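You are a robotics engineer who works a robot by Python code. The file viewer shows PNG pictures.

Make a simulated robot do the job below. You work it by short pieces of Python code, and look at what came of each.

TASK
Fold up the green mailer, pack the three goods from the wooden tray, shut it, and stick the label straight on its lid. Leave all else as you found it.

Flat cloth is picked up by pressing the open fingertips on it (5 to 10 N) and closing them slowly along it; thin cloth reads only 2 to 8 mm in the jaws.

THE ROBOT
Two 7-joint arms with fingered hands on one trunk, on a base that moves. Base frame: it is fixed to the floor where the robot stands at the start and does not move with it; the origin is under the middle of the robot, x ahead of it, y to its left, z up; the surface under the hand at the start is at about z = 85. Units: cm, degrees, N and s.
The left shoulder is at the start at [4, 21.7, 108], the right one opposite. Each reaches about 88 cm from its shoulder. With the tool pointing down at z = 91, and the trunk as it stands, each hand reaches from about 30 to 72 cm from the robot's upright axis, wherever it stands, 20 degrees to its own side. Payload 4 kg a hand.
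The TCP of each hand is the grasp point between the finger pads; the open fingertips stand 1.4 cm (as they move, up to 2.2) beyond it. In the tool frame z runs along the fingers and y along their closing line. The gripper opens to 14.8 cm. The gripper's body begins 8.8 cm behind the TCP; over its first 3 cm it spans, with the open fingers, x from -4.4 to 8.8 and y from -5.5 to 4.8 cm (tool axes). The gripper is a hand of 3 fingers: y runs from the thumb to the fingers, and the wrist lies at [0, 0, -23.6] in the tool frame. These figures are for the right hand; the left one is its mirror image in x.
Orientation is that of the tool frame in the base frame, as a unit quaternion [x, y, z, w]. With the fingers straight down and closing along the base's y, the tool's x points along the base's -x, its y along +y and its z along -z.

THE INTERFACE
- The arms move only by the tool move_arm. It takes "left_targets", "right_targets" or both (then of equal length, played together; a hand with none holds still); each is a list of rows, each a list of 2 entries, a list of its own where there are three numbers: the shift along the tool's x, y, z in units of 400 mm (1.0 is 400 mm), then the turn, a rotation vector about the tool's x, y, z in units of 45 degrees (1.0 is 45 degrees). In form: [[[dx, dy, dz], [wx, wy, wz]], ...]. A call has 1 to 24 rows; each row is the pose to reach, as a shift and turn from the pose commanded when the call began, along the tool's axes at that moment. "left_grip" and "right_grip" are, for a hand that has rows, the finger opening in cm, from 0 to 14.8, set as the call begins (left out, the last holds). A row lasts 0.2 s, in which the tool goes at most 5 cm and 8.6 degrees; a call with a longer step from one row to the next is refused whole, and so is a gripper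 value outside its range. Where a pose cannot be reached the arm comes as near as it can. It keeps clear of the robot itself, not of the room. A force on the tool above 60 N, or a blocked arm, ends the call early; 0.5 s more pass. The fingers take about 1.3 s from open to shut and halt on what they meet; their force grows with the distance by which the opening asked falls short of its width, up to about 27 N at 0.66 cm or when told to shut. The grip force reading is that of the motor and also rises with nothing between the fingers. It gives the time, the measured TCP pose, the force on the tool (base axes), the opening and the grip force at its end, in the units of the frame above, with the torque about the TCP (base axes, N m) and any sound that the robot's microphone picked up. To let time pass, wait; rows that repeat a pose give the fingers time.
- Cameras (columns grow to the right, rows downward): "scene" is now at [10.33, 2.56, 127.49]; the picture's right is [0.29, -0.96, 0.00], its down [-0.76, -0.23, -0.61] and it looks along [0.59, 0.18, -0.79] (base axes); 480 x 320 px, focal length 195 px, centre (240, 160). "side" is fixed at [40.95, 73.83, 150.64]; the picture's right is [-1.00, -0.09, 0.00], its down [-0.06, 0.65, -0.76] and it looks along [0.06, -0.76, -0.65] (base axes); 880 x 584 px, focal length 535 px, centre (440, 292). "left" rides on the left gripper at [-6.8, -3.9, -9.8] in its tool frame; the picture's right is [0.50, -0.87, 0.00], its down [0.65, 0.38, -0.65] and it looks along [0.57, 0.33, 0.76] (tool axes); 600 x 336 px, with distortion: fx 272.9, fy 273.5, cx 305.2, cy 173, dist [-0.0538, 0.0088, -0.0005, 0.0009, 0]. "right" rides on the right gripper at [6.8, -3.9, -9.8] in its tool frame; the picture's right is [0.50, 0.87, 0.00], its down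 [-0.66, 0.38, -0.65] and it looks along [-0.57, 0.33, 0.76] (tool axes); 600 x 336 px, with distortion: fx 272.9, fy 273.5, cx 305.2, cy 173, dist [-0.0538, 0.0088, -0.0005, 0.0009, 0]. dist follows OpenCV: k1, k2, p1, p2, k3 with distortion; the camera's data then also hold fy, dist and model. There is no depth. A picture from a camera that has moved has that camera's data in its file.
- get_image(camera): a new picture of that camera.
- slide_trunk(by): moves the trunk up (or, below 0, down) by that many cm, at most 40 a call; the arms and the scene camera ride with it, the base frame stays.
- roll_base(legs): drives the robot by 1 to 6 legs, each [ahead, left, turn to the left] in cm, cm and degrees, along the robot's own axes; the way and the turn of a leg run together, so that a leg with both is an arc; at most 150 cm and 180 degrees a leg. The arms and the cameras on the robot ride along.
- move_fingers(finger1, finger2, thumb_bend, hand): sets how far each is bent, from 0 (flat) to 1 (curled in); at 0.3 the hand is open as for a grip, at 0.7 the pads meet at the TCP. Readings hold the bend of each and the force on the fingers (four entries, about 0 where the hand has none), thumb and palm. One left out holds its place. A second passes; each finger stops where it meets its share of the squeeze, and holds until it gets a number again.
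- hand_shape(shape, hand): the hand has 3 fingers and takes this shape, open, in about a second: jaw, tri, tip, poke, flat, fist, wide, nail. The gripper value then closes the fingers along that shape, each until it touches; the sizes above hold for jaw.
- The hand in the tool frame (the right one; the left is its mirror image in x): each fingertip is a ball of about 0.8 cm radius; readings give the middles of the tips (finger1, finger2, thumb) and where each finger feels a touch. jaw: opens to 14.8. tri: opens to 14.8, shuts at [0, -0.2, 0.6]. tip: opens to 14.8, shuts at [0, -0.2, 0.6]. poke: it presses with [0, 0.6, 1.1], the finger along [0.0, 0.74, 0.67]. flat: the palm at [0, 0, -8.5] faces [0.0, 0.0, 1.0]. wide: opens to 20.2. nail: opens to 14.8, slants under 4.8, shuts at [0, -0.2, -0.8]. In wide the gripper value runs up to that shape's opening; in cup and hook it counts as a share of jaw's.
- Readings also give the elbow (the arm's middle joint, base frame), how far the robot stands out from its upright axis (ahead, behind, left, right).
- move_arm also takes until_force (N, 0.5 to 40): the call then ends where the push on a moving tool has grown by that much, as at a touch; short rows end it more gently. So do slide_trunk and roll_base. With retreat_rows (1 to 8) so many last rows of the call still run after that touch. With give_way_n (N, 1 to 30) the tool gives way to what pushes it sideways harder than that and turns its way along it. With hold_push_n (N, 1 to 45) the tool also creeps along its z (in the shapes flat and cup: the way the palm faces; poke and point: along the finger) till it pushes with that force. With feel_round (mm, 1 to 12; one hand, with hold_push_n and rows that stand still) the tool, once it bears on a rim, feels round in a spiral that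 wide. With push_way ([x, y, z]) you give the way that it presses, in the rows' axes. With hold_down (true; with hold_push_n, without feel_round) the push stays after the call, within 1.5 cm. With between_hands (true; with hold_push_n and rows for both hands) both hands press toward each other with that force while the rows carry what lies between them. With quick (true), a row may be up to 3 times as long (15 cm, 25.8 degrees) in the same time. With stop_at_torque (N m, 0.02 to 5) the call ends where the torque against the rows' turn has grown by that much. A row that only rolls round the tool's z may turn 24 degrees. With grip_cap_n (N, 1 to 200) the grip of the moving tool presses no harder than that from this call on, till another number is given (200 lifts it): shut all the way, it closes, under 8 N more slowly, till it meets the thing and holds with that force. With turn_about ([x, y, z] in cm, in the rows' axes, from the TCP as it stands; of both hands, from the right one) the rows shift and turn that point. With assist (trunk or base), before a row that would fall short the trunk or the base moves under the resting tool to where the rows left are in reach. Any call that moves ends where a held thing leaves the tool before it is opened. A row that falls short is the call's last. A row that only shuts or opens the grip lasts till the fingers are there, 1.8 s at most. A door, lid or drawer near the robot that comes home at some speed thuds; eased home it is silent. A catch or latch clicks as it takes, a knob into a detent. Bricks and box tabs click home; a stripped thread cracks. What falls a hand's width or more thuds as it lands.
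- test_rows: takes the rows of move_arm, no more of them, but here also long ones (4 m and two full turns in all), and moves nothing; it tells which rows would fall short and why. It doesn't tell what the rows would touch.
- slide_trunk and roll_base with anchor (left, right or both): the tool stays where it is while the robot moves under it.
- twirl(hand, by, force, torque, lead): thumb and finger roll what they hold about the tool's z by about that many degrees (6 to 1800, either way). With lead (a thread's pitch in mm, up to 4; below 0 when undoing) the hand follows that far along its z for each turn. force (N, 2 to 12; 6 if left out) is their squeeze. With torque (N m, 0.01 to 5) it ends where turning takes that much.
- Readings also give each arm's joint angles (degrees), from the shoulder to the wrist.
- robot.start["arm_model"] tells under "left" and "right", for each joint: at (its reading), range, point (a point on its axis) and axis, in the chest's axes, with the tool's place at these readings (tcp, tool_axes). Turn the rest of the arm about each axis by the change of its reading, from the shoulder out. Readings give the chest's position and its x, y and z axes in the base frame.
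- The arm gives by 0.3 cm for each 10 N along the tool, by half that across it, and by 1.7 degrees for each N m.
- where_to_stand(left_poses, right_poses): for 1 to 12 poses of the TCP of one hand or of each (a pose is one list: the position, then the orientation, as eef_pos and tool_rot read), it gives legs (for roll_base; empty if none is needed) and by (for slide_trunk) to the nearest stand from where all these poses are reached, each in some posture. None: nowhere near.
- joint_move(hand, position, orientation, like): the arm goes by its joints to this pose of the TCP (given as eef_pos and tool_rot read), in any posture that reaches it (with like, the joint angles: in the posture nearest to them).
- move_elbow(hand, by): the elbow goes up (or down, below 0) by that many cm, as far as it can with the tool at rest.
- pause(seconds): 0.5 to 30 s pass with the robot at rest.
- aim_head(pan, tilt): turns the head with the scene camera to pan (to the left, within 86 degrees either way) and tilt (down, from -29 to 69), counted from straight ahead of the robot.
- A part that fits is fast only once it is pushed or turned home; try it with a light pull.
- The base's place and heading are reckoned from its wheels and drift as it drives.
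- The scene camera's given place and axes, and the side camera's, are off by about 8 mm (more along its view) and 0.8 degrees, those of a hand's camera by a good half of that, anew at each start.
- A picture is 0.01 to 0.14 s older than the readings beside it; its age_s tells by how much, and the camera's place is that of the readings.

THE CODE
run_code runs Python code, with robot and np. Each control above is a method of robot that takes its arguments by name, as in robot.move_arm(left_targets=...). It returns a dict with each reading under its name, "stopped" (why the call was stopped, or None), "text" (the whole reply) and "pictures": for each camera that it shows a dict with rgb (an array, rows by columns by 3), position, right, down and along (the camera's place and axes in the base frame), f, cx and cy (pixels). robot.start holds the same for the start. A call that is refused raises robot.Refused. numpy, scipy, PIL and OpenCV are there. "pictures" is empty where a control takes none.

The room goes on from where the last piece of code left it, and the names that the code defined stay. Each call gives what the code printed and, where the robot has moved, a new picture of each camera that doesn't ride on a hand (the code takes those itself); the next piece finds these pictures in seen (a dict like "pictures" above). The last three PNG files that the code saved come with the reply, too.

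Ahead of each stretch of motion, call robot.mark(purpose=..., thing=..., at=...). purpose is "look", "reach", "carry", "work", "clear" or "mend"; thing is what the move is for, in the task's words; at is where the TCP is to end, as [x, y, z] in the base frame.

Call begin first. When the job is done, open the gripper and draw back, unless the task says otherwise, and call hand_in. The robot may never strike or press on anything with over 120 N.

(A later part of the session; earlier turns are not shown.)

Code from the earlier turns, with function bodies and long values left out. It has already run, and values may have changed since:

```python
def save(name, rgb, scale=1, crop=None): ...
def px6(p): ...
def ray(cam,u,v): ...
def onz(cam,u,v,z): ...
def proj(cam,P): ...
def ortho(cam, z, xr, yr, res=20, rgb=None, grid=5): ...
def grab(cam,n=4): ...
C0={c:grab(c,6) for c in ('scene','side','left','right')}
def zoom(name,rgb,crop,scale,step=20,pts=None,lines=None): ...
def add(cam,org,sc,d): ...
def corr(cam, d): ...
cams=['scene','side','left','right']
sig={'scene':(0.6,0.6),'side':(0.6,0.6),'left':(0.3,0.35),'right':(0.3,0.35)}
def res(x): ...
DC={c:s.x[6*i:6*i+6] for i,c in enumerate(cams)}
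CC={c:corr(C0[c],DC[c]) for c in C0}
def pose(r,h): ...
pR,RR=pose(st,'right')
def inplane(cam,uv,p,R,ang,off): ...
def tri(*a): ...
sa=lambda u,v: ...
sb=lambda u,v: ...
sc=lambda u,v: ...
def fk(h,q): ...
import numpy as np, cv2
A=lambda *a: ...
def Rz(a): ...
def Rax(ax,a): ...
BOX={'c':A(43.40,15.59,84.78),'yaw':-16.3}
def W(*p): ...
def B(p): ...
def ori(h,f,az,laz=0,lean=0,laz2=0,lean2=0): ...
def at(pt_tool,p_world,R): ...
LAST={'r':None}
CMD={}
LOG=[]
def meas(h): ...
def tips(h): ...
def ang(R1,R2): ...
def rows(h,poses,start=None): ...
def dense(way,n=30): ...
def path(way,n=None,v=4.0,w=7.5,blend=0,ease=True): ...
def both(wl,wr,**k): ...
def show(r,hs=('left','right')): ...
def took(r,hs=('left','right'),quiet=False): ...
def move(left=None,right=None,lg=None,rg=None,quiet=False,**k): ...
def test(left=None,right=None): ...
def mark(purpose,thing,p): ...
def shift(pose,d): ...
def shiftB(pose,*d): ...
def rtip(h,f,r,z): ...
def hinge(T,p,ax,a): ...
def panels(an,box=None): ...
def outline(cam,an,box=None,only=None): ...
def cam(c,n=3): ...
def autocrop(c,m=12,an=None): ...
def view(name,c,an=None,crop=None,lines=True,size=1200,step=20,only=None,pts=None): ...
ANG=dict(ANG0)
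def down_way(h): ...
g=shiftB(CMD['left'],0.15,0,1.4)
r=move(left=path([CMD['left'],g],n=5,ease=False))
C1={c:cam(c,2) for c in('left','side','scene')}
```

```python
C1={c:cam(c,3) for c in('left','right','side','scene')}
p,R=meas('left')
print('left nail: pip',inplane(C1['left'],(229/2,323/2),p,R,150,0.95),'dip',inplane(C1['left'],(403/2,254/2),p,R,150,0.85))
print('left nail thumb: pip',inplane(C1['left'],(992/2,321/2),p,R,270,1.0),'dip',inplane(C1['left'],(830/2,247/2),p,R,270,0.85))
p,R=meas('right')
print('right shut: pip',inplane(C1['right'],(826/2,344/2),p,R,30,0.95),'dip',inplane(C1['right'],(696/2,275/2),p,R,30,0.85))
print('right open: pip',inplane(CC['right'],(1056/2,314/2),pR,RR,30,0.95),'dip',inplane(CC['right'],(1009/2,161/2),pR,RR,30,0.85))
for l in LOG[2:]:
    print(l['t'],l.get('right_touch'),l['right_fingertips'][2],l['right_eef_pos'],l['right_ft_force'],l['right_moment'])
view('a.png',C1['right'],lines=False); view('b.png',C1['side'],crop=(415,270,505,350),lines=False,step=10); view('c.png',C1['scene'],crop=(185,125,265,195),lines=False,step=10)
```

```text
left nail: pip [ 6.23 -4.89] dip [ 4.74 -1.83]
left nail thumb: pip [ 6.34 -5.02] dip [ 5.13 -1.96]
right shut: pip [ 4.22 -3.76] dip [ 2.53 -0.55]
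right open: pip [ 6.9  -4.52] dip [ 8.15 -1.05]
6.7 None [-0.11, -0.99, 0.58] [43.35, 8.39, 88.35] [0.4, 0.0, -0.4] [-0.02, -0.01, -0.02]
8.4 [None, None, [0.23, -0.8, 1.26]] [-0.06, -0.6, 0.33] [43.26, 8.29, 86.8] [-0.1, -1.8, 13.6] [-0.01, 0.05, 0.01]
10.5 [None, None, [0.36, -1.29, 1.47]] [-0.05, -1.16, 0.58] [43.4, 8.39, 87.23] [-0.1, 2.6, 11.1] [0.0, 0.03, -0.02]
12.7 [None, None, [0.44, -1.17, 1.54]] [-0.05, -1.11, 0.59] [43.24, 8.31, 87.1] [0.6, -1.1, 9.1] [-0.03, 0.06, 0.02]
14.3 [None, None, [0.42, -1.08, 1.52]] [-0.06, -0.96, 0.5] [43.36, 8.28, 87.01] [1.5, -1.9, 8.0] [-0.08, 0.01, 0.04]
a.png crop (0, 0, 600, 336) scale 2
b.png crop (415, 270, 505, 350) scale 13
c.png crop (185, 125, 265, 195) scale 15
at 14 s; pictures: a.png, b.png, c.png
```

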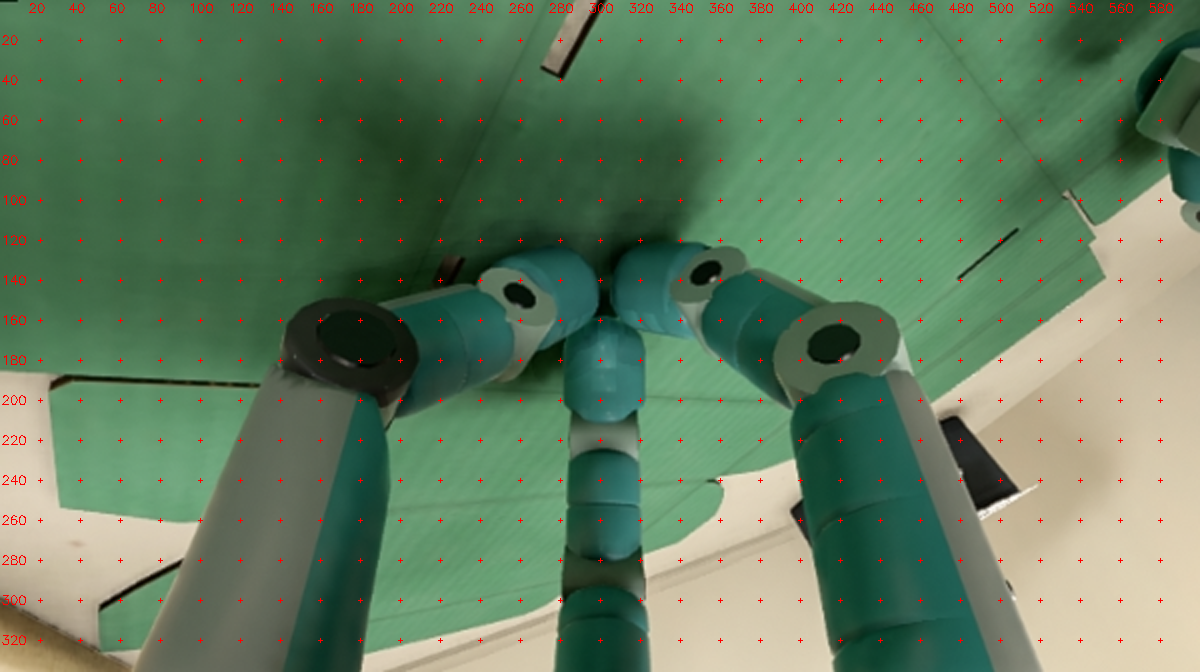

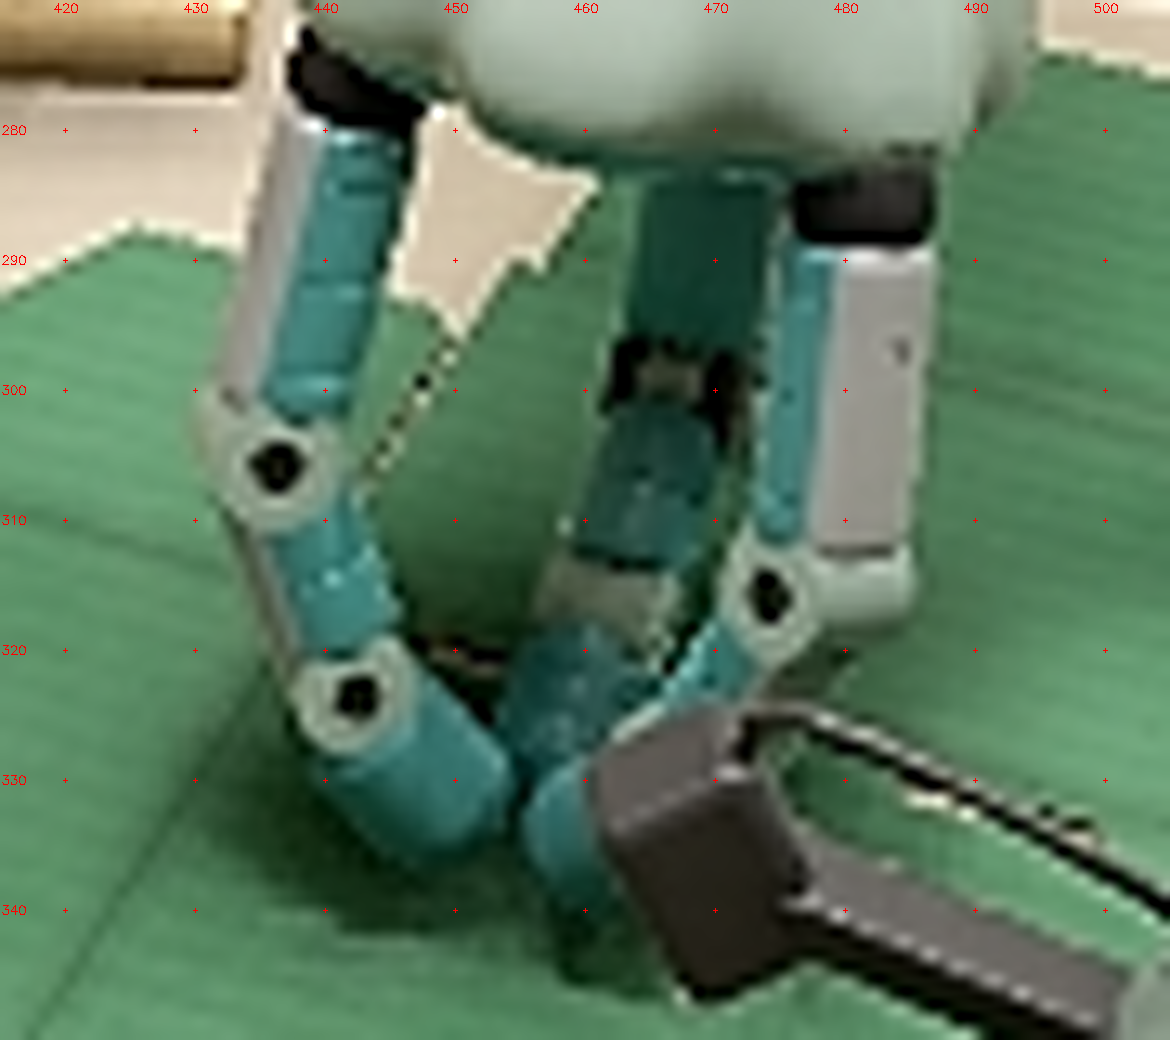

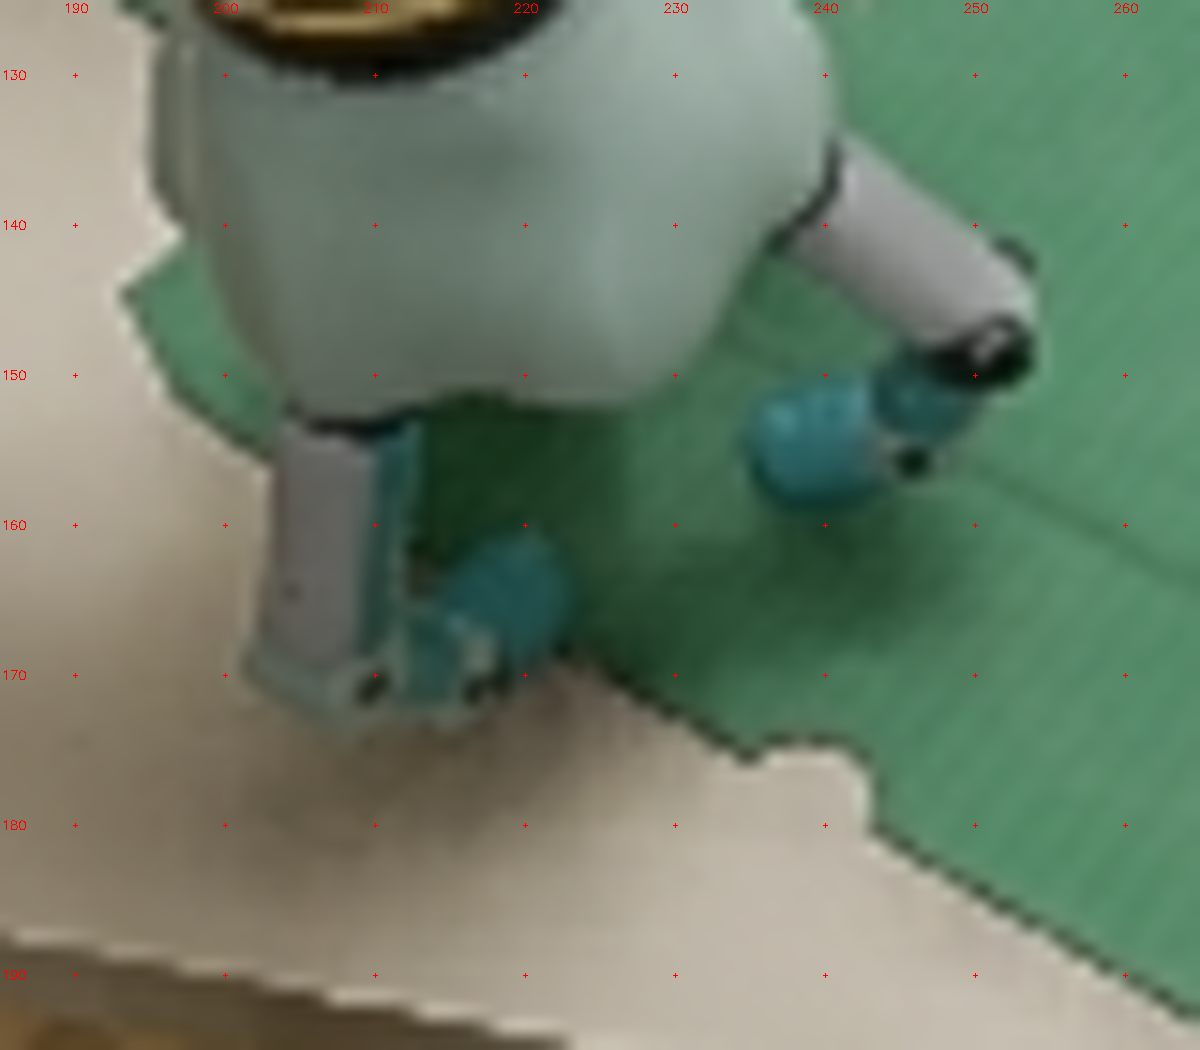

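```python
lib3=r'''
from scipy.ndimage import map_coordinates
from scipy.optimize import least_squares
FREE={'F':[1,2,3,4,5,6],'tuck':[0,1,2,3,4,5,6]}
for n in('eFL','eFR','eBL','eBR'): FREE[n]=[2,3,4]
for n in('dL','dR'): FREE[n]=[1,2,3,4,5]
for n in('iL','iR'): FREE[n]=[1,2,3]
def samples(an,box,which,step=0.5):
    S=[];N=[]
    pn=panels(an,box)
    for n in which:
        P=pn[n][0]; c=P.mean(0); nrm=pn[n][1][:3,2]
        for i in which[n]:
            a,b=P[i],P[(i+1)%len(P)]; L=np.linalg.norm(b-a); m=int(SL.setdefault((n,i),max(1,L//step)))
            o=np.cross(b-a,nrm); o/=np.linalg.norm(o)
            if o@((a+b)/2-c)<0: o=-o
            for t in (np.arange(m)+0.5)/m: S.append(a+(b-a)*t); N.append(o)
    return np.array(S),np.array(N)
SL={}
def find_edges(c,S,N,rng=6):
    im=c['rgb'].astype(np.float32); R_,G_,B_=im[...,0],im[...,1],im[...,2]
    s=(G_-R_)/(G_+R_+10); gb=(G_-B_)/(G_+B_+10)
    ok=((S-c['position'])@c['along'])>2
    uv=proj(c,S); uv2=proj(c,S+0.1*N); tg=proj(c,S+0.1*np.cross(N,[0,0,1]))-uv
    nn=np.stack([tg[:,1],-tg[:,0]],1); nn/=np.linalg.norm(nn,axis=1)[:,None]+1e-9; nn*=np.sign(np.sum(nn*(uv2-uv),1))[:,None]
    h,w=s.shape; ts=np.arange(-rng-4,rng+4.01,0.25); out=[]
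    for i in range(len(S)):
        if not ok[i] or not(12<uv[i,0]<w-12 and 12<uv[i,1]<h-12): continue
        q=uv[i]+ts[:,None]*nn[i]-0.5
        f=lambda a: map_coordinates(a,[q[:,1],q[:,0]],order=1,mode='nearest')
        p=f(s); g=f(gb); d=f(G_-R_)
        cand=[j for j in range(14,len(ts)-15) if p[j]>0.11>=p[j+1] and p[j-12:j-4].min()>0.17 and g[j-12:j-4].min()>0.09 and p[j+7:j+14].max()<0.025]
        if len(cand)!=1: continue
        j=cand[0]; mid=(d[j-12:j-7].mean()+d[j+8:j+14].mean())/2
        k=[k for k in range(j-7,j+7) if d[k]>mid>=d[k+1]]
        if not k: continue
        k=k[0]; t=ts[k]+0.25*(d[k]-mid)/(d[k]-d[k+1]); out.append((i,uv[i]+t*nn[i],nn[i]))
    if not out: return np.zeros(0,int),np.zeros((0,2)),np.zeros((0,2))
    return np.array([o[0] for o in out]),np.array([o[1] for o in out]),np.array([o[2] for o in out])
def fit_pose(cs,an,which=None,rngs=(10,5,3)):
    which=which or FREE; x=A(BOX['c'][0],BOX['c'][1],BOX['yaw'])
    mk=lambda x:{'c':A(x[0],x[1],BOX['c'][2]),'yaw':x[2]}
    for rng in rngs:
        S,N=samples(an,mk(x),which); E=[find_edges(c,S,N,rng) for c in cs]
        def res(x):
            S,_=samples(an,mk(x),which)
            return np.concatenate([np.sum((proj(c,S[i])-e)*n,1) for c,(i,e,n) in zip(cs,E) if len(i)])
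        s=least_squares(res,x,loss='soft_l1',f_scale=0.7); x=s.x
    print('fit',x,'n',[len(e[0]) for e in E],'rms',np.sqrt(np.mean(s.fun**2)).round(2)); return mk(x)
'''
open('lib3.py','w').write(lib3); exec(lib3)
box0=dict(BOX)
raw1={c:grab(c,4) for c in cams}
box1=fit_pose([corr(raw1[c],DC[c]) for c in('side','scene')],ANG,rngs=(12,6,3))
sets=[(C0,0),(raw1,1)]
x=np.concatenate([np.concatenate([DC[c] for c in cams]),[84.9],box0['c'][:2],[box0['yaw']],box1['c'][:2],[box1['yaw']],np.zeros(3)])
def unpack(x):
    D={c:x[6*i:6*i+6] for i,c in enumerate(cams)}
    bs=[{'c':A(x[25],x[26],x[24]),'yaw':x[27]},{'c':A(x[28],x[29],x[24]),'yaw':x[30]}]
    return D,bs
def camk(k,c,D,x):
    cc=corr(sets[k][0][c],D[c])
    if k==0 and c!='side':   # drift of the odometry between set 0 and now
        Rd=Rz(x[33]); cc['position']=Rd@cc['position']+A(x[31],x[32],0)
        for a in('right','down','along'): cc[a]=Rd@cc[a]
    return cc
for rng in(6,3):
    D,bs=unpack(x); E={}
    for k in(0,1):
        S,N=samples(ANG,bs[k],FREE)
        for c in cams: E[k,c]=find_edges(camk(k,c,D,x),S,N,rng)
    def res(x):
        D,bs=unpack(x); r=[]
        for c in cams: r+=[D[c][:3]/sig[c][0],D[c][3:]/sig[c][1]]
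        r+=[x[31:34]/A(0.15,0.15,0.15),[(x[24]-85.0)/0.1]]
        for k in(0,1):
            S,_=samples(ANG,bs[k],FREE)
            for c in cams:
                i,e,n=E[k,c]
                if len(i): r.append(np.sum((proj(camk(k,c,D,x),S[i])-e)*n,1)/1.2)
        return np.concatenate(r)
    s=least_squares(res,x,loss='soft_l1'); x=s.x
print({k:len(v[0]) for k,v in E.items()},np.sqrt(np.mean(s.fun**2)))
D,bs=unpack(x); print(D,bs,x[31:])
DC_old=DC; DC=D; BOX.update(bs[1])
C1={c:corr(raw1[c],DC[c]) for c in cams}
view('a.png',C1['left']); view('b.png',C1['right']); view('c.png',C1['side'])
show(LAST['r'])
```

```text
fit [ 43.84  15.37 -18.2 ] n [192, 206] rms 0.75
{(0, 'scene'): 323, (0, 'side'): 205, (0, 'left'): 38, (0, 'right'): 198, (1, 'scene'): 200, (1, 'side'): 198, (1, 'left'): 24, (1, 'right'): 89} 0.4984094795692443
{'scene': array([-0.13,  0.1 ,  1.38,  0.22, -0.4 ,  0.65]), 'side': array([ 0.26,  0.35, -0.22,  0.4 ,  0.02,  0.2 ]), 'left': array([-0.31, -0.68, -0.66, -0.76, -0.3 ,  0.43]), 'right': array([-0.08, -0.17,  0.02, -0.19,  0.26, -0.06])} [{'c': array([43.47, 15.72, 85.05]), 'yaw': np.float64(-16.57722421472246)}, {'c': array([43.87, 15.56, 85.05]), 'yaw': np.float64(-18.51343064968752)}] [-0.15 -0.06  0.02]
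a.png crop (0, 0, 600, 336) scale 2
b.png crop (0, 0, 600, 336) scale 2
c.png crop (239, 256, 566, 538) scale 3
t 14.3 stopped: None
  left tcpB [-11.31   5.83   1.81] F_B [-0.    0.63 -1.4 ] open 4.19 gf 0.0 ff [0.0, 0.0, 0.0, 0.0, 0.1, 0.0] q [79.7, 41.6, -70.5, 134.6, -143.5, 126.3, -31.5]
     tipsB [[-10.13, 8.43, 2.91], [-14.34, 5.67, 1.93], [-9.9, 3.25, 2.91]]
  right tcpB [ 1.83 -7.07  1.96] F_B [ 2.03 -1.33  8.  ] open 0.61 gf 0.0 ff [0.1, 0.1, 0.0, 0.0, 8.4, 0.0] q [80.8, 28.4, -74.8, 109.1, -124.8, 92.9, 157.3]
     tipsB [[0.95, -6.37, 1.67], [2.67, -6.25, 1.65], [1.93, -7.72, 1.1]]
  + right_still pressing with : 9
  + right_touch : [None, None, [0.42, -1.08, 1.52]]
  + left joints allow a turn about the tool's z of : [160.0, -220.0]
at 14 s; pictures: a.png, b.png, c.png
```

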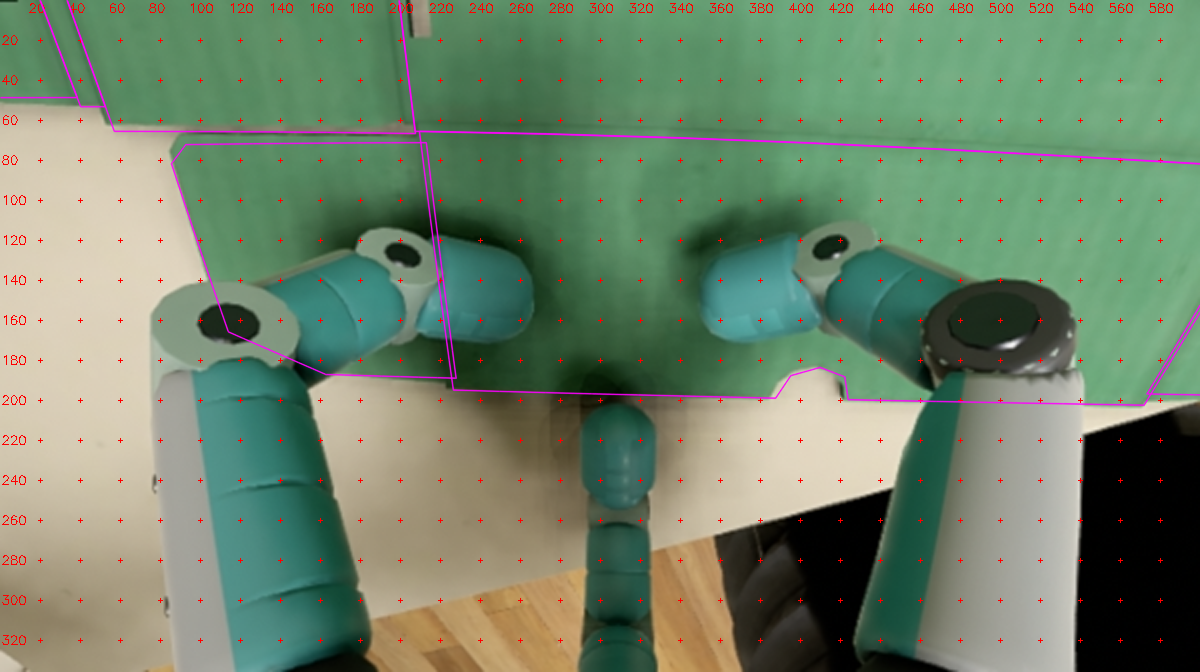

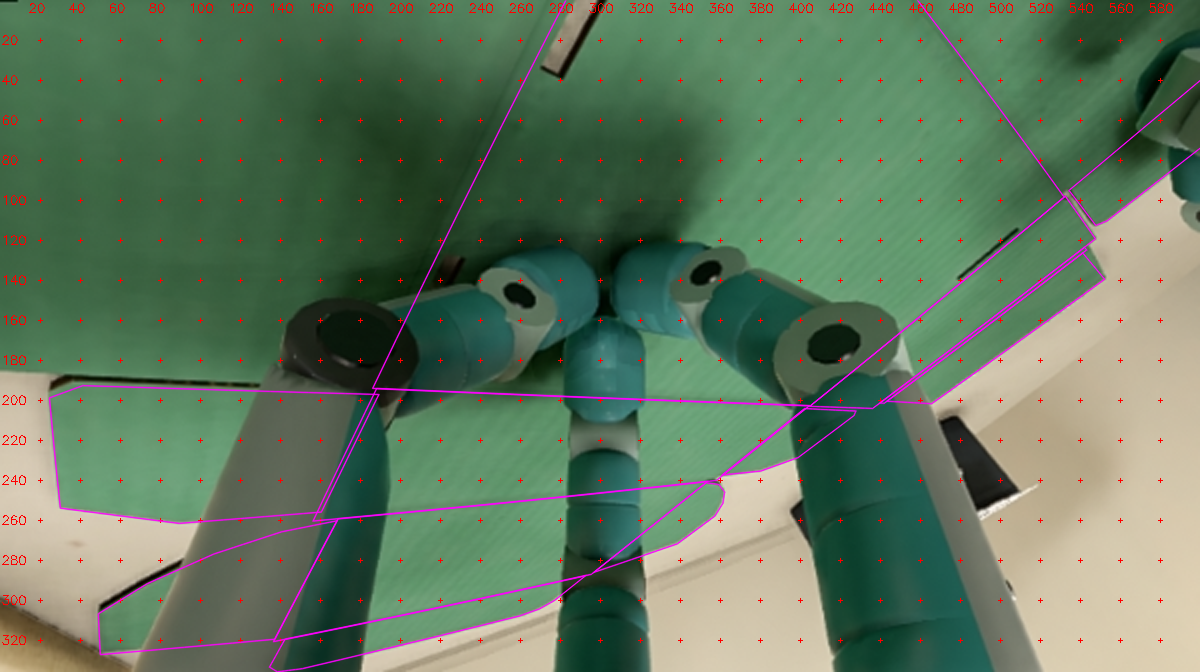

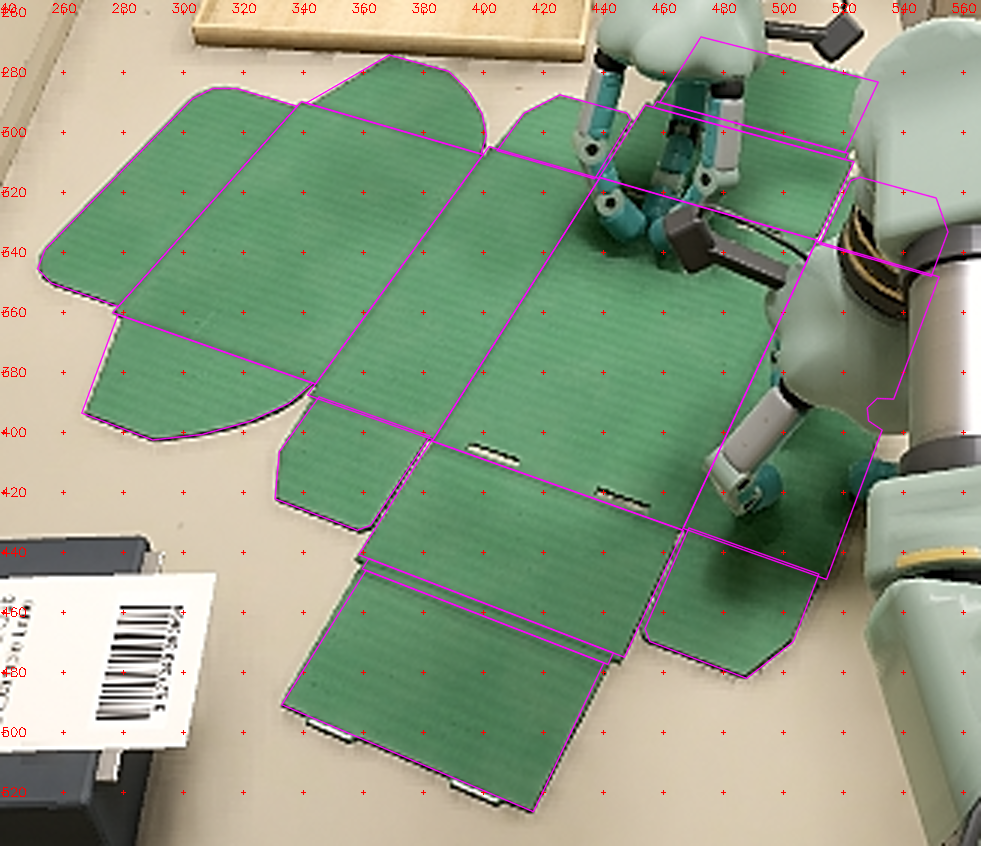

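```python
BOX['c'][2]=85.0
RRh=ori('right',2,-90)
Rg=(W(8,-6,1.75),RRh)
Rvia=(CMD['right'][0]+A(0,0,2.0)+0.3*(Rg[0]-CMD['right'][0])*A(1,1,0),ori('right',2,-90,-90,14))
Rvia2=(W(8,-6,3.6),RRh)
tipn=np.array(LAST['r']['left_fingertips'][1])
RLn=ori('left',1,230,230,12)
Lg=at(tipn,W(-15.3,5.5,1.5),RLn)
pl=path([CMD['left'],Lg],n=9); pr=path([CMD['right'],Rvia,Rvia2,Rg],n=9,blend=1.0)
for p,R in pr: print(B(p),round(ang(R,RRh),1))
t=test(pl+[at(tipn,W(P),RLn) for P in[(-14.6,5.5,0.8),(-12,5.5,6),(-7,5.5,8),(-2.5,5.5,6)]],pr+[Rg]*4)
```

```text
[ 2.05 -7.04  2.13] 23.4
[ 2.62 -6.94  2.74] 20.0
[ 3.18 -6.84  3.34] 16.6
[ 3.92 -6.71  3.73] 13.2
[ 4.96 -6.53  3.74] 9.7
[ 6.03 -6.34  3.69] 6.3
[ 7.11 -6.15  3.64] 2.8
[ 8.   -6.    2.76] 0.0
[ 8.   -6.    1.75] 0.0
every row is in reach
left fingertips at the last pose, as now bent (base frame): [[45.7, 26.1, 91.9], [43.5, 21.6, 90.9], [48.5, 21.7, 91.9]]
right fingertips at the last pose, as now bent (base frame): [[48.9, 8.3, 86.0], [50.6, 7.7, 86.0], [49.2, 6.5, 86.1]]
at 14 s; pictures: scene, side
```

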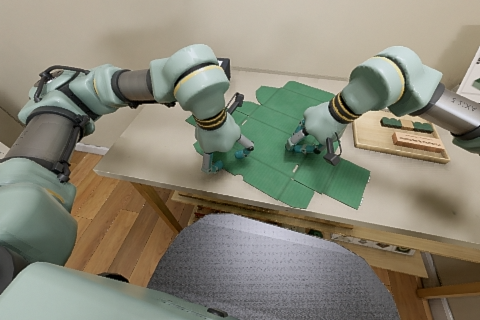

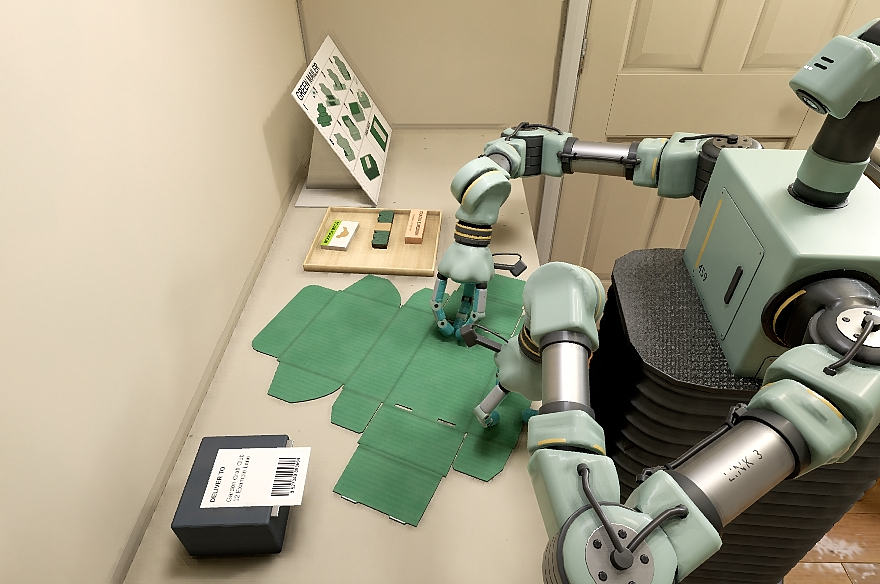

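```python
R1=(CMD['right'][0]+A(0,0,2.2)+0.25*(Rg[0]-CMD['right'][0])*A(1,1,0),ori('right',2,-90,-90,9))
pl=path([CMD['left'],Lg],n=9)
mark('mend','green mailer',Rg[0])
move(pl[:3],path([CMD['right'],R1],n=3),quiet=True)
r=move(pl[3:],path([CMD['right'],(W(7,-6.2,3.7),RRh),(W(8,-6,3.4),RRh),Rg],n=6,blend=0.6),rg=14.0)
g=shift(CMD['right'],(0,0,-0.3))
mark('work','green mailer',g[0])
r=move(right=[g]*4,hold_push_n=15,hold_down=True)
print(r['right_fingertips'])
C1={c:cam(c,2) for c in cams}
BOX.update(fit_pose([C1[c] for c in('side','scene','right')],ANG,rngs=(6,3)))
view('a.png',C1['left'])
```

```text
t 17.3 stopped: None
  left tcpB [-13.16   7.97   1.23] F_B [-0.79  0.16  0.3 ] open 4.2 gf 0.0 ff [0.0, 0.1, 0.0, 0.0, 0.1, 0.0] q [87.5, 40.8, -80.1, 135.6, -143.6, 131.1, 16.9]
     tipsB [[-14.3, 10.6, 2.3], [-15.08, 5.62, 1.36], [-10.31, 7.29, 2.35]]
  right tcpB [ 7.9  -5.76  1.72] F_B [-0.06 -0.13  0.5 ] open 13.96 gf 0.1 ff [0.2, 0.6, 0.1, 0.1, 0.2, 0.1] q [95.2, 11.3, -91.2, 77.4, -120.8, 110.5, 138.8]
     tipsB [[1.09, -1.85, 1.14], [14.72, -1.96, 1.1], [7.86, -13.57, 1.1]]
  + right_touch : [None, [-6.8, 3.87, 1.3], None]
  + left joints allow a turn about the tool's z of : [220.0, -170.0]
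  + right joints allow a turn about the tool's z of : [50.0, -310.0]
t 18.2 stopped: None
  right tcpB [ 8.01 -5.81  1.58] F_B [ 1.23 -1.17 16.3 ] open 13.96 gf 0.0 ff [3.8, 4.9, 0.1, 0.0, 7.2, 0.0] q [95.1, 11.2, -91.4, 77.1, -121.0, 110.3, 138.9]
     tipsB [[1.19, -1.91, 0.98], [14.88, -2.06, 0.97], [7.99, -13.62, 0.97]]
  + left_mean force : [0.18, -0.03, 0.01]
  + right_mean force : [0.87, -0.82, 14.76]
  + right_still pressing with : 15
  + right_touch : [[7.18, 4.24, 1.2], [-7.08, 4.16, 1.29], [0.06, -8.38, 1.24]]
  + right joints allow a turn about the tool's z of : [50.0, -310.0]
[[6.83, 3.88, 0.61], [-6.86, 3.76, 0.62], [0.01, -7.81, 0.59]]
fit [ 43.93  15.51 -18.44] n [183, 205, 52] rms 0.8
a.png crop (0, 0, 600, 336) scale 2
at 18 s; pictures: scene, side, a.png
```

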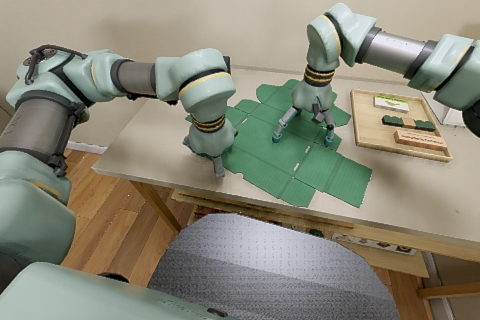

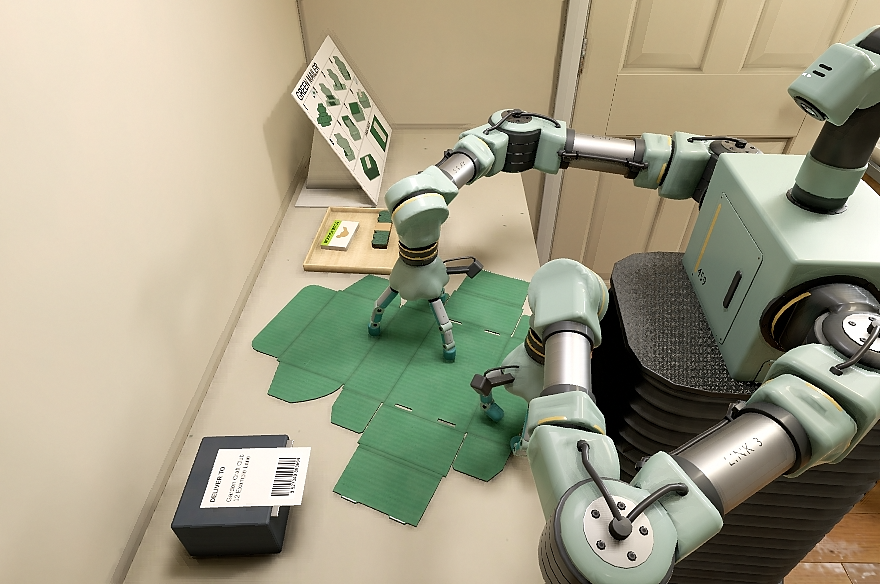

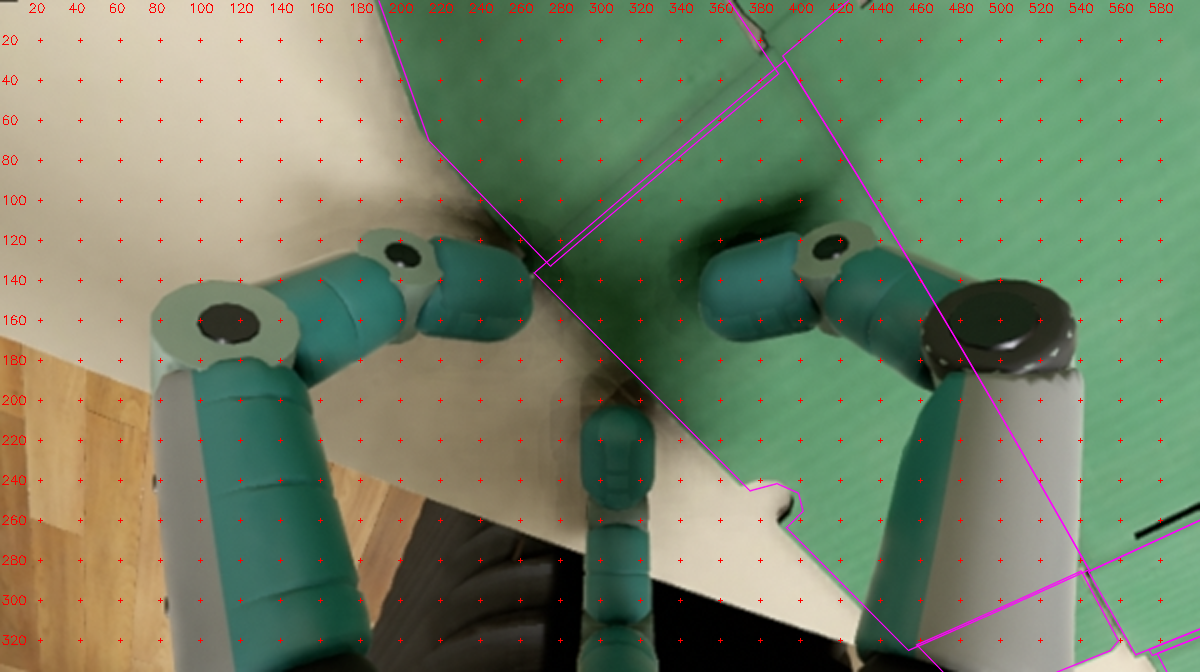

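```python
g=shiftB(CMD['left'],0,0,-0.9)
mark('reach','green mailer',shiftB(g,1,0,0.3)[0])
r=move(left=path([CMD['left'],g],n=4,ease=False),until_force=1.5)
g=shiftB(CMD['left'],1.3,0,0)
r=move(left=path([CMD['left'],g],n=7,ease=False),until_force=4)
print(r['left_fingertips'],r['left_moment'],r['right_ft_force'])
C1={c:cam(c,2) for c in cams}
fit_pose([C1[c] for c in('side','scene','right')],ANG,rngs=(6,3))
view('a.png',C1['left'],crop=(230,140,390,280))
```

```text
t 19.7 stopped: stopped in row 4 (left hand): the force on the tool changed by as much as was asked; the commanded pose now lies on the row's line, as far along as the tool got
  left tcpB [-13.32   8.01   0.66] F_B [-0.28 -0.41  0.7 ] open 4.25 gf 0.1 ff [0.1, 0.8, 0.0, 0.0, 0.1, 0.1] q [86.6, 41.0, -80.6, 135.4, -144.2, 130.3, 16.8]
     tipsB [[-14.46, 10.64, 1.74], [-15.4, 5.68, 0.8], [-10.47, 7.33, 1.77]]
  + left_touch : [None, [2.73, 1.5, -0.12], None]
  + right_still pressing with : 15
  + right_touch : [[7.15, 4.2, 1.3], [-7.27, 4.11, 1.21], [-0.09, -8.33, 1.26]]
  + left joints allow a turn about the tool's z of : [220.0, -170.0]
  + stopped in row 4 (left hand) : the force on the tool changed by as much as was asked; the commanded pose now lies on the row's line, as far along as the tool got
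t 21.8 stopped: stopped in row 7 (left hand): the force on the tool changed by as much as was asked; the commanded pose now lies on the row's line, as far along as the tool got
  left tcpB [-12.44   8.02   0.67] F_B [-4.49 -0.13  1.4 ] open 4.27 gf 0.2 ff [0.0, 6.4, 0.0, 0.0, 0.0, 0.1] q [87.0, 40.4, -81.0, 133.5, -144.0, 129.7, 15.7]
     tipsB [[-13.57, 10.66, 1.75], [-14.55, 5.57, 0.76], [-9.59, 7.33, 1.78]]
  + left_touch : [None, [2.64, 1.33, -0.08], None]
  + right_still pressing with : 15
  + right_touch : [[7.06, 4.19, 1.24], [-7.23, 4.24, 1.22], [0.01, -8.27, 1.21]]
  + left joints allow a turn about the tool's z of : [210.0, -170.0]
  + stopped in row 7 (left hand) : the force on the tool changed by as much as was asked; the commanded pose now lies on the row's line, as far along as the tool got
[[-2.56, 1.48, -0.8], [2.72, 1.59, -0.76], [0.0, -3.03, -0.8]] [-0.02, 0.08, -0.11] [0.8, -1.9, 14.4]
fit [ 43.94  15.48 -18.41] n [173, 218, 51] rms 0.91
a.png crop (230, 140, 390, 280) scale 7
at 22 s; pictures: scene, side, a.png
```

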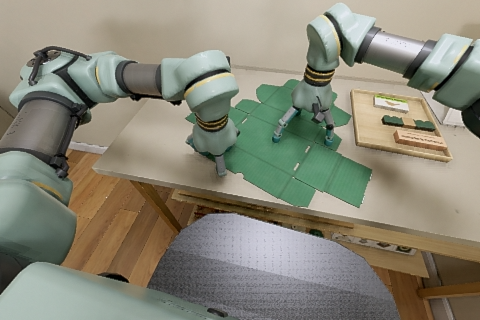

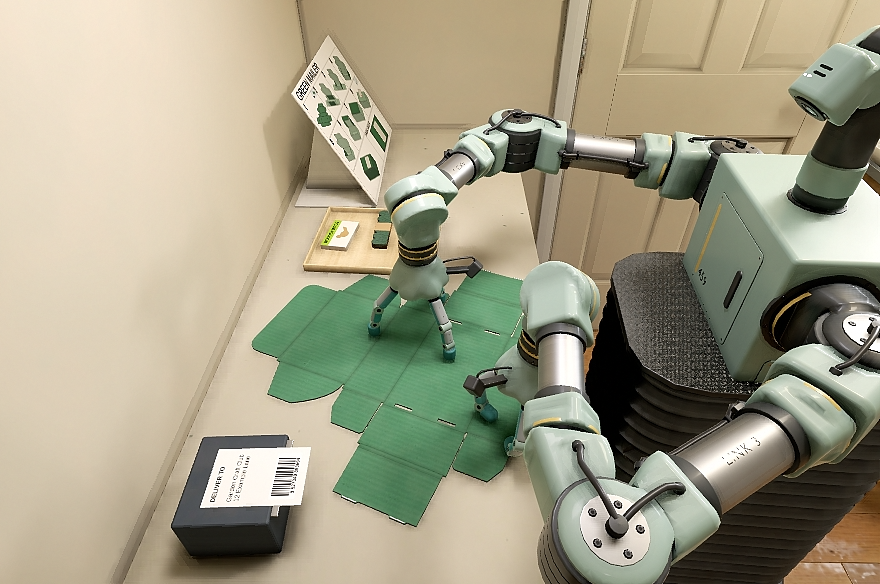

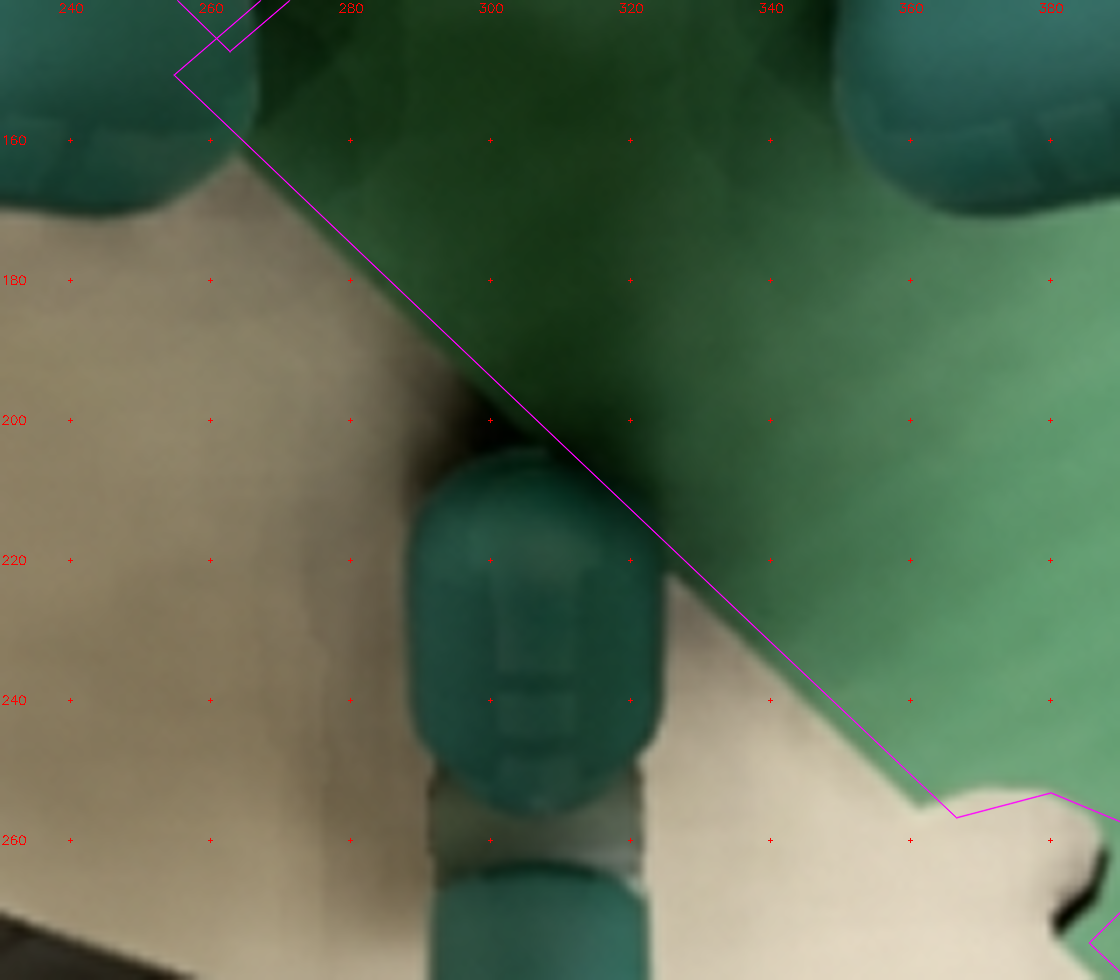

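```python
L_base=CMD['left']
def arcF(th,dr):
    t=np.radians(th); return shiftB(L_base,7.2-(7.2-dr)*np.cos(t),0,(7.2-dr)*np.sin(t))
P=[arcF(th,dr) for th,dr in[(1,0.08),(4,0.12),(8,0.14),(13,0.15),(19,0.15),(25,0.15)]]
mark('work','green mailer',P[-1][0])
r=move(left=P)
print(r['left_fingertips'],r['left_moment'],r['right_ft_force'])
C1={c:cam(c,2) for c in cams}
view('a.png',C1['left'],dict(F=25)); view('b.png',C1['right'],dict(F=25))
```

```text
t 23.7 stopped: None
  left tcpB [-11.94   8.01   3.46] F_B [-7.05  3.13 -2.6 ] open 4.23 gf 0.1 ff [0.0, 9.0, 0.1, 0.0, 0.0, 0.0] q [90.9, 39.5, -79.8, 131.4, -140.7, 131.4, 13.7]
     tipsB [[-13.06, 10.65, 4.56], [-14.19, 5.69, 3.53], [-9.09, 7.3, 4.55]]
  + left_touch : [None, [2.44, 1.08, -0.12], None]
  + right_still pressing with : 15
  + right_touch : [[7.51, 3.84, 1.3], [-7.16, 3.8, 1.36], [-0.3, -8.26, 1.28]]
  + left joints allow a turn about the tool's z of : [210.0, -180.0]
[[-2.56, 1.48, -0.8], [2.62, 1.75, -0.74], [0.0, -3.03, -0.8]] [0.07, -0.05, -0.2] [2.0, -2.9, 16.5]
a.png crop (0, 0, 600, 336) scale 2
b.png crop (0, 0, 600, 336) scale 2
at 24 s; pictures: scene, side, a.png, b.png
```

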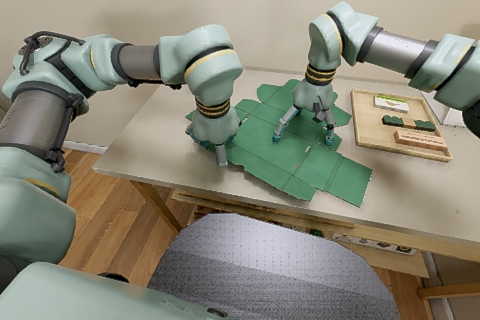

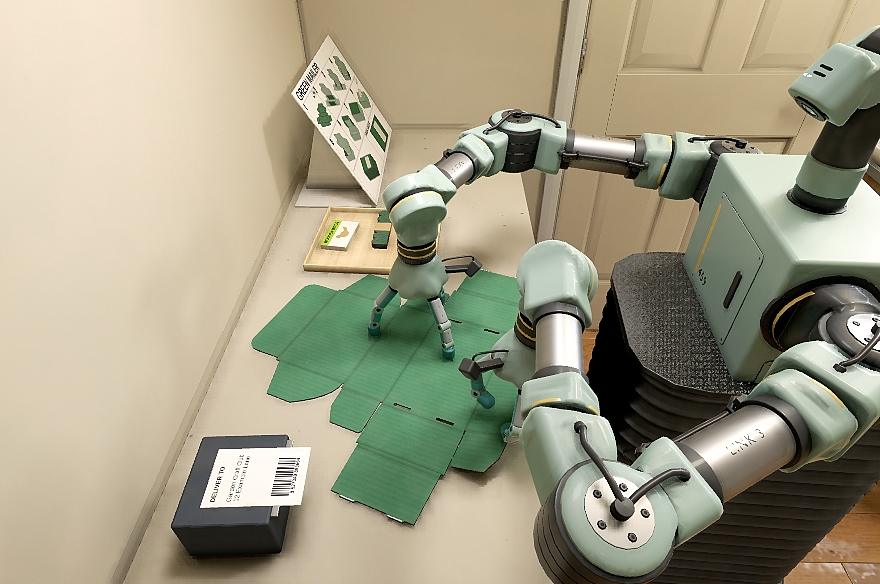

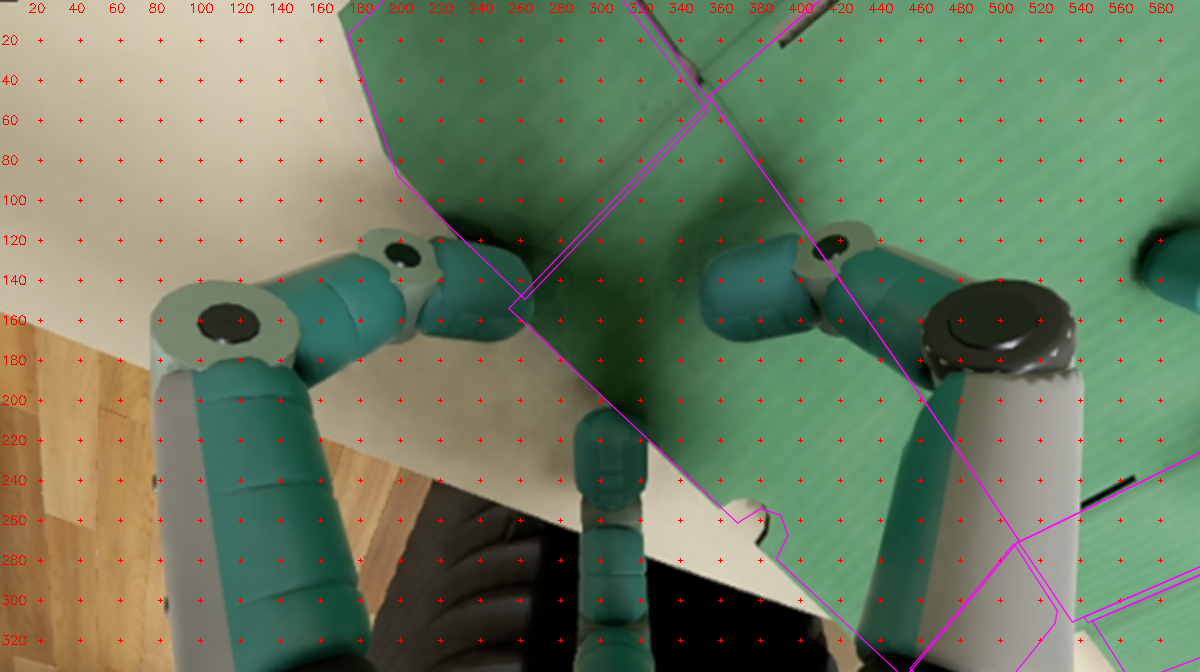

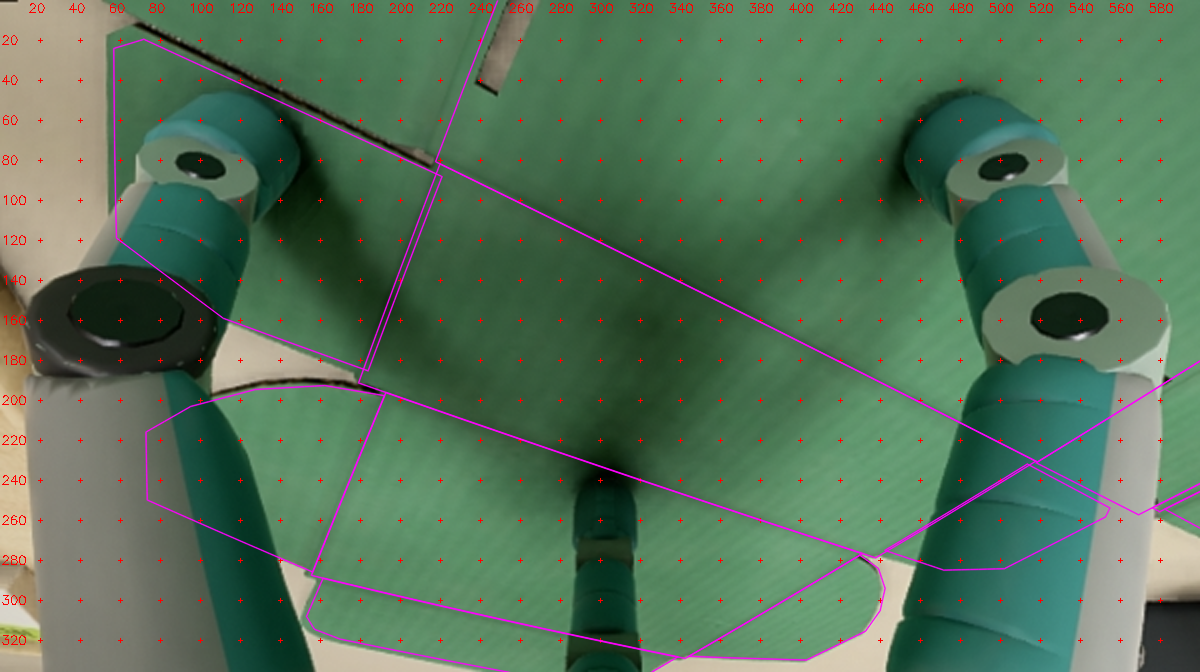

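```python
show(LAST['r']); print(LAST['r']['right_moment'])
C1={c:cam(c,4) for c in cams}
view('a.png',C1['side'],dict(F=25),crop=(320,370,530,535)); view('b.png',C1['scene'],dict(F=25),crop=(180,110,380,220)); view('c.png',C1['scene'],dict(F=25),crop=(180,110,380,220),lines=False)
```

```text
t 23.7 stopped: None
  left tcpB [-11.94   8.01   3.46] F_B [-7.05  3.13 -2.6 ] open 4.23 gf 0.1 ff [0.0, 9.0, 0.1, 0.0, 0.0, 0.0] q [90.9, 39.5, -79.8, 131.4, -140.7, 131.4, 13.7]
     tipsB [[-13.06, 10.65, 4.56], [-14.19, 5.69, 3.53], [-9.09, 7.3, 4.55]]
  right tcpB [ 7.96 -5.78  1.69] F_B [ 2.81 -2.12 16.5 ] open 14.05 gf 0.1 ff [9.1, 1.8, 0.0, 0.0, 5.3, 0.1] q [94.9, 11.3, -91.1, 76.3, -120.3, 110.4, 138.0]
     tipsB [[1.28, -1.79, 1.18], [14.74, -1.95, 1.06], [7.89, -13.59, 1.05]]
  + left_touch : [None, [2.44, 1.08, -0.12], None]
  + right_still pressing with : 15
  + right_touch : [[7.51, 3.84, 1.3], [-7.16, 3.8, 1.36], [-0.3, -8.26, 1.28]]
  + left joints allow a turn about the tool's z of : [210.0, -180.0]
[0.15, 0.51, -0.02]
a.png crop (320, 370, 530, 535) scale 5
b.png crop (180, 110, 380, 220) scale 6
c.png crop (180, 110, 380, 220) scale 6
at 24 s; pictures: a.png, b.png, c.png
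```

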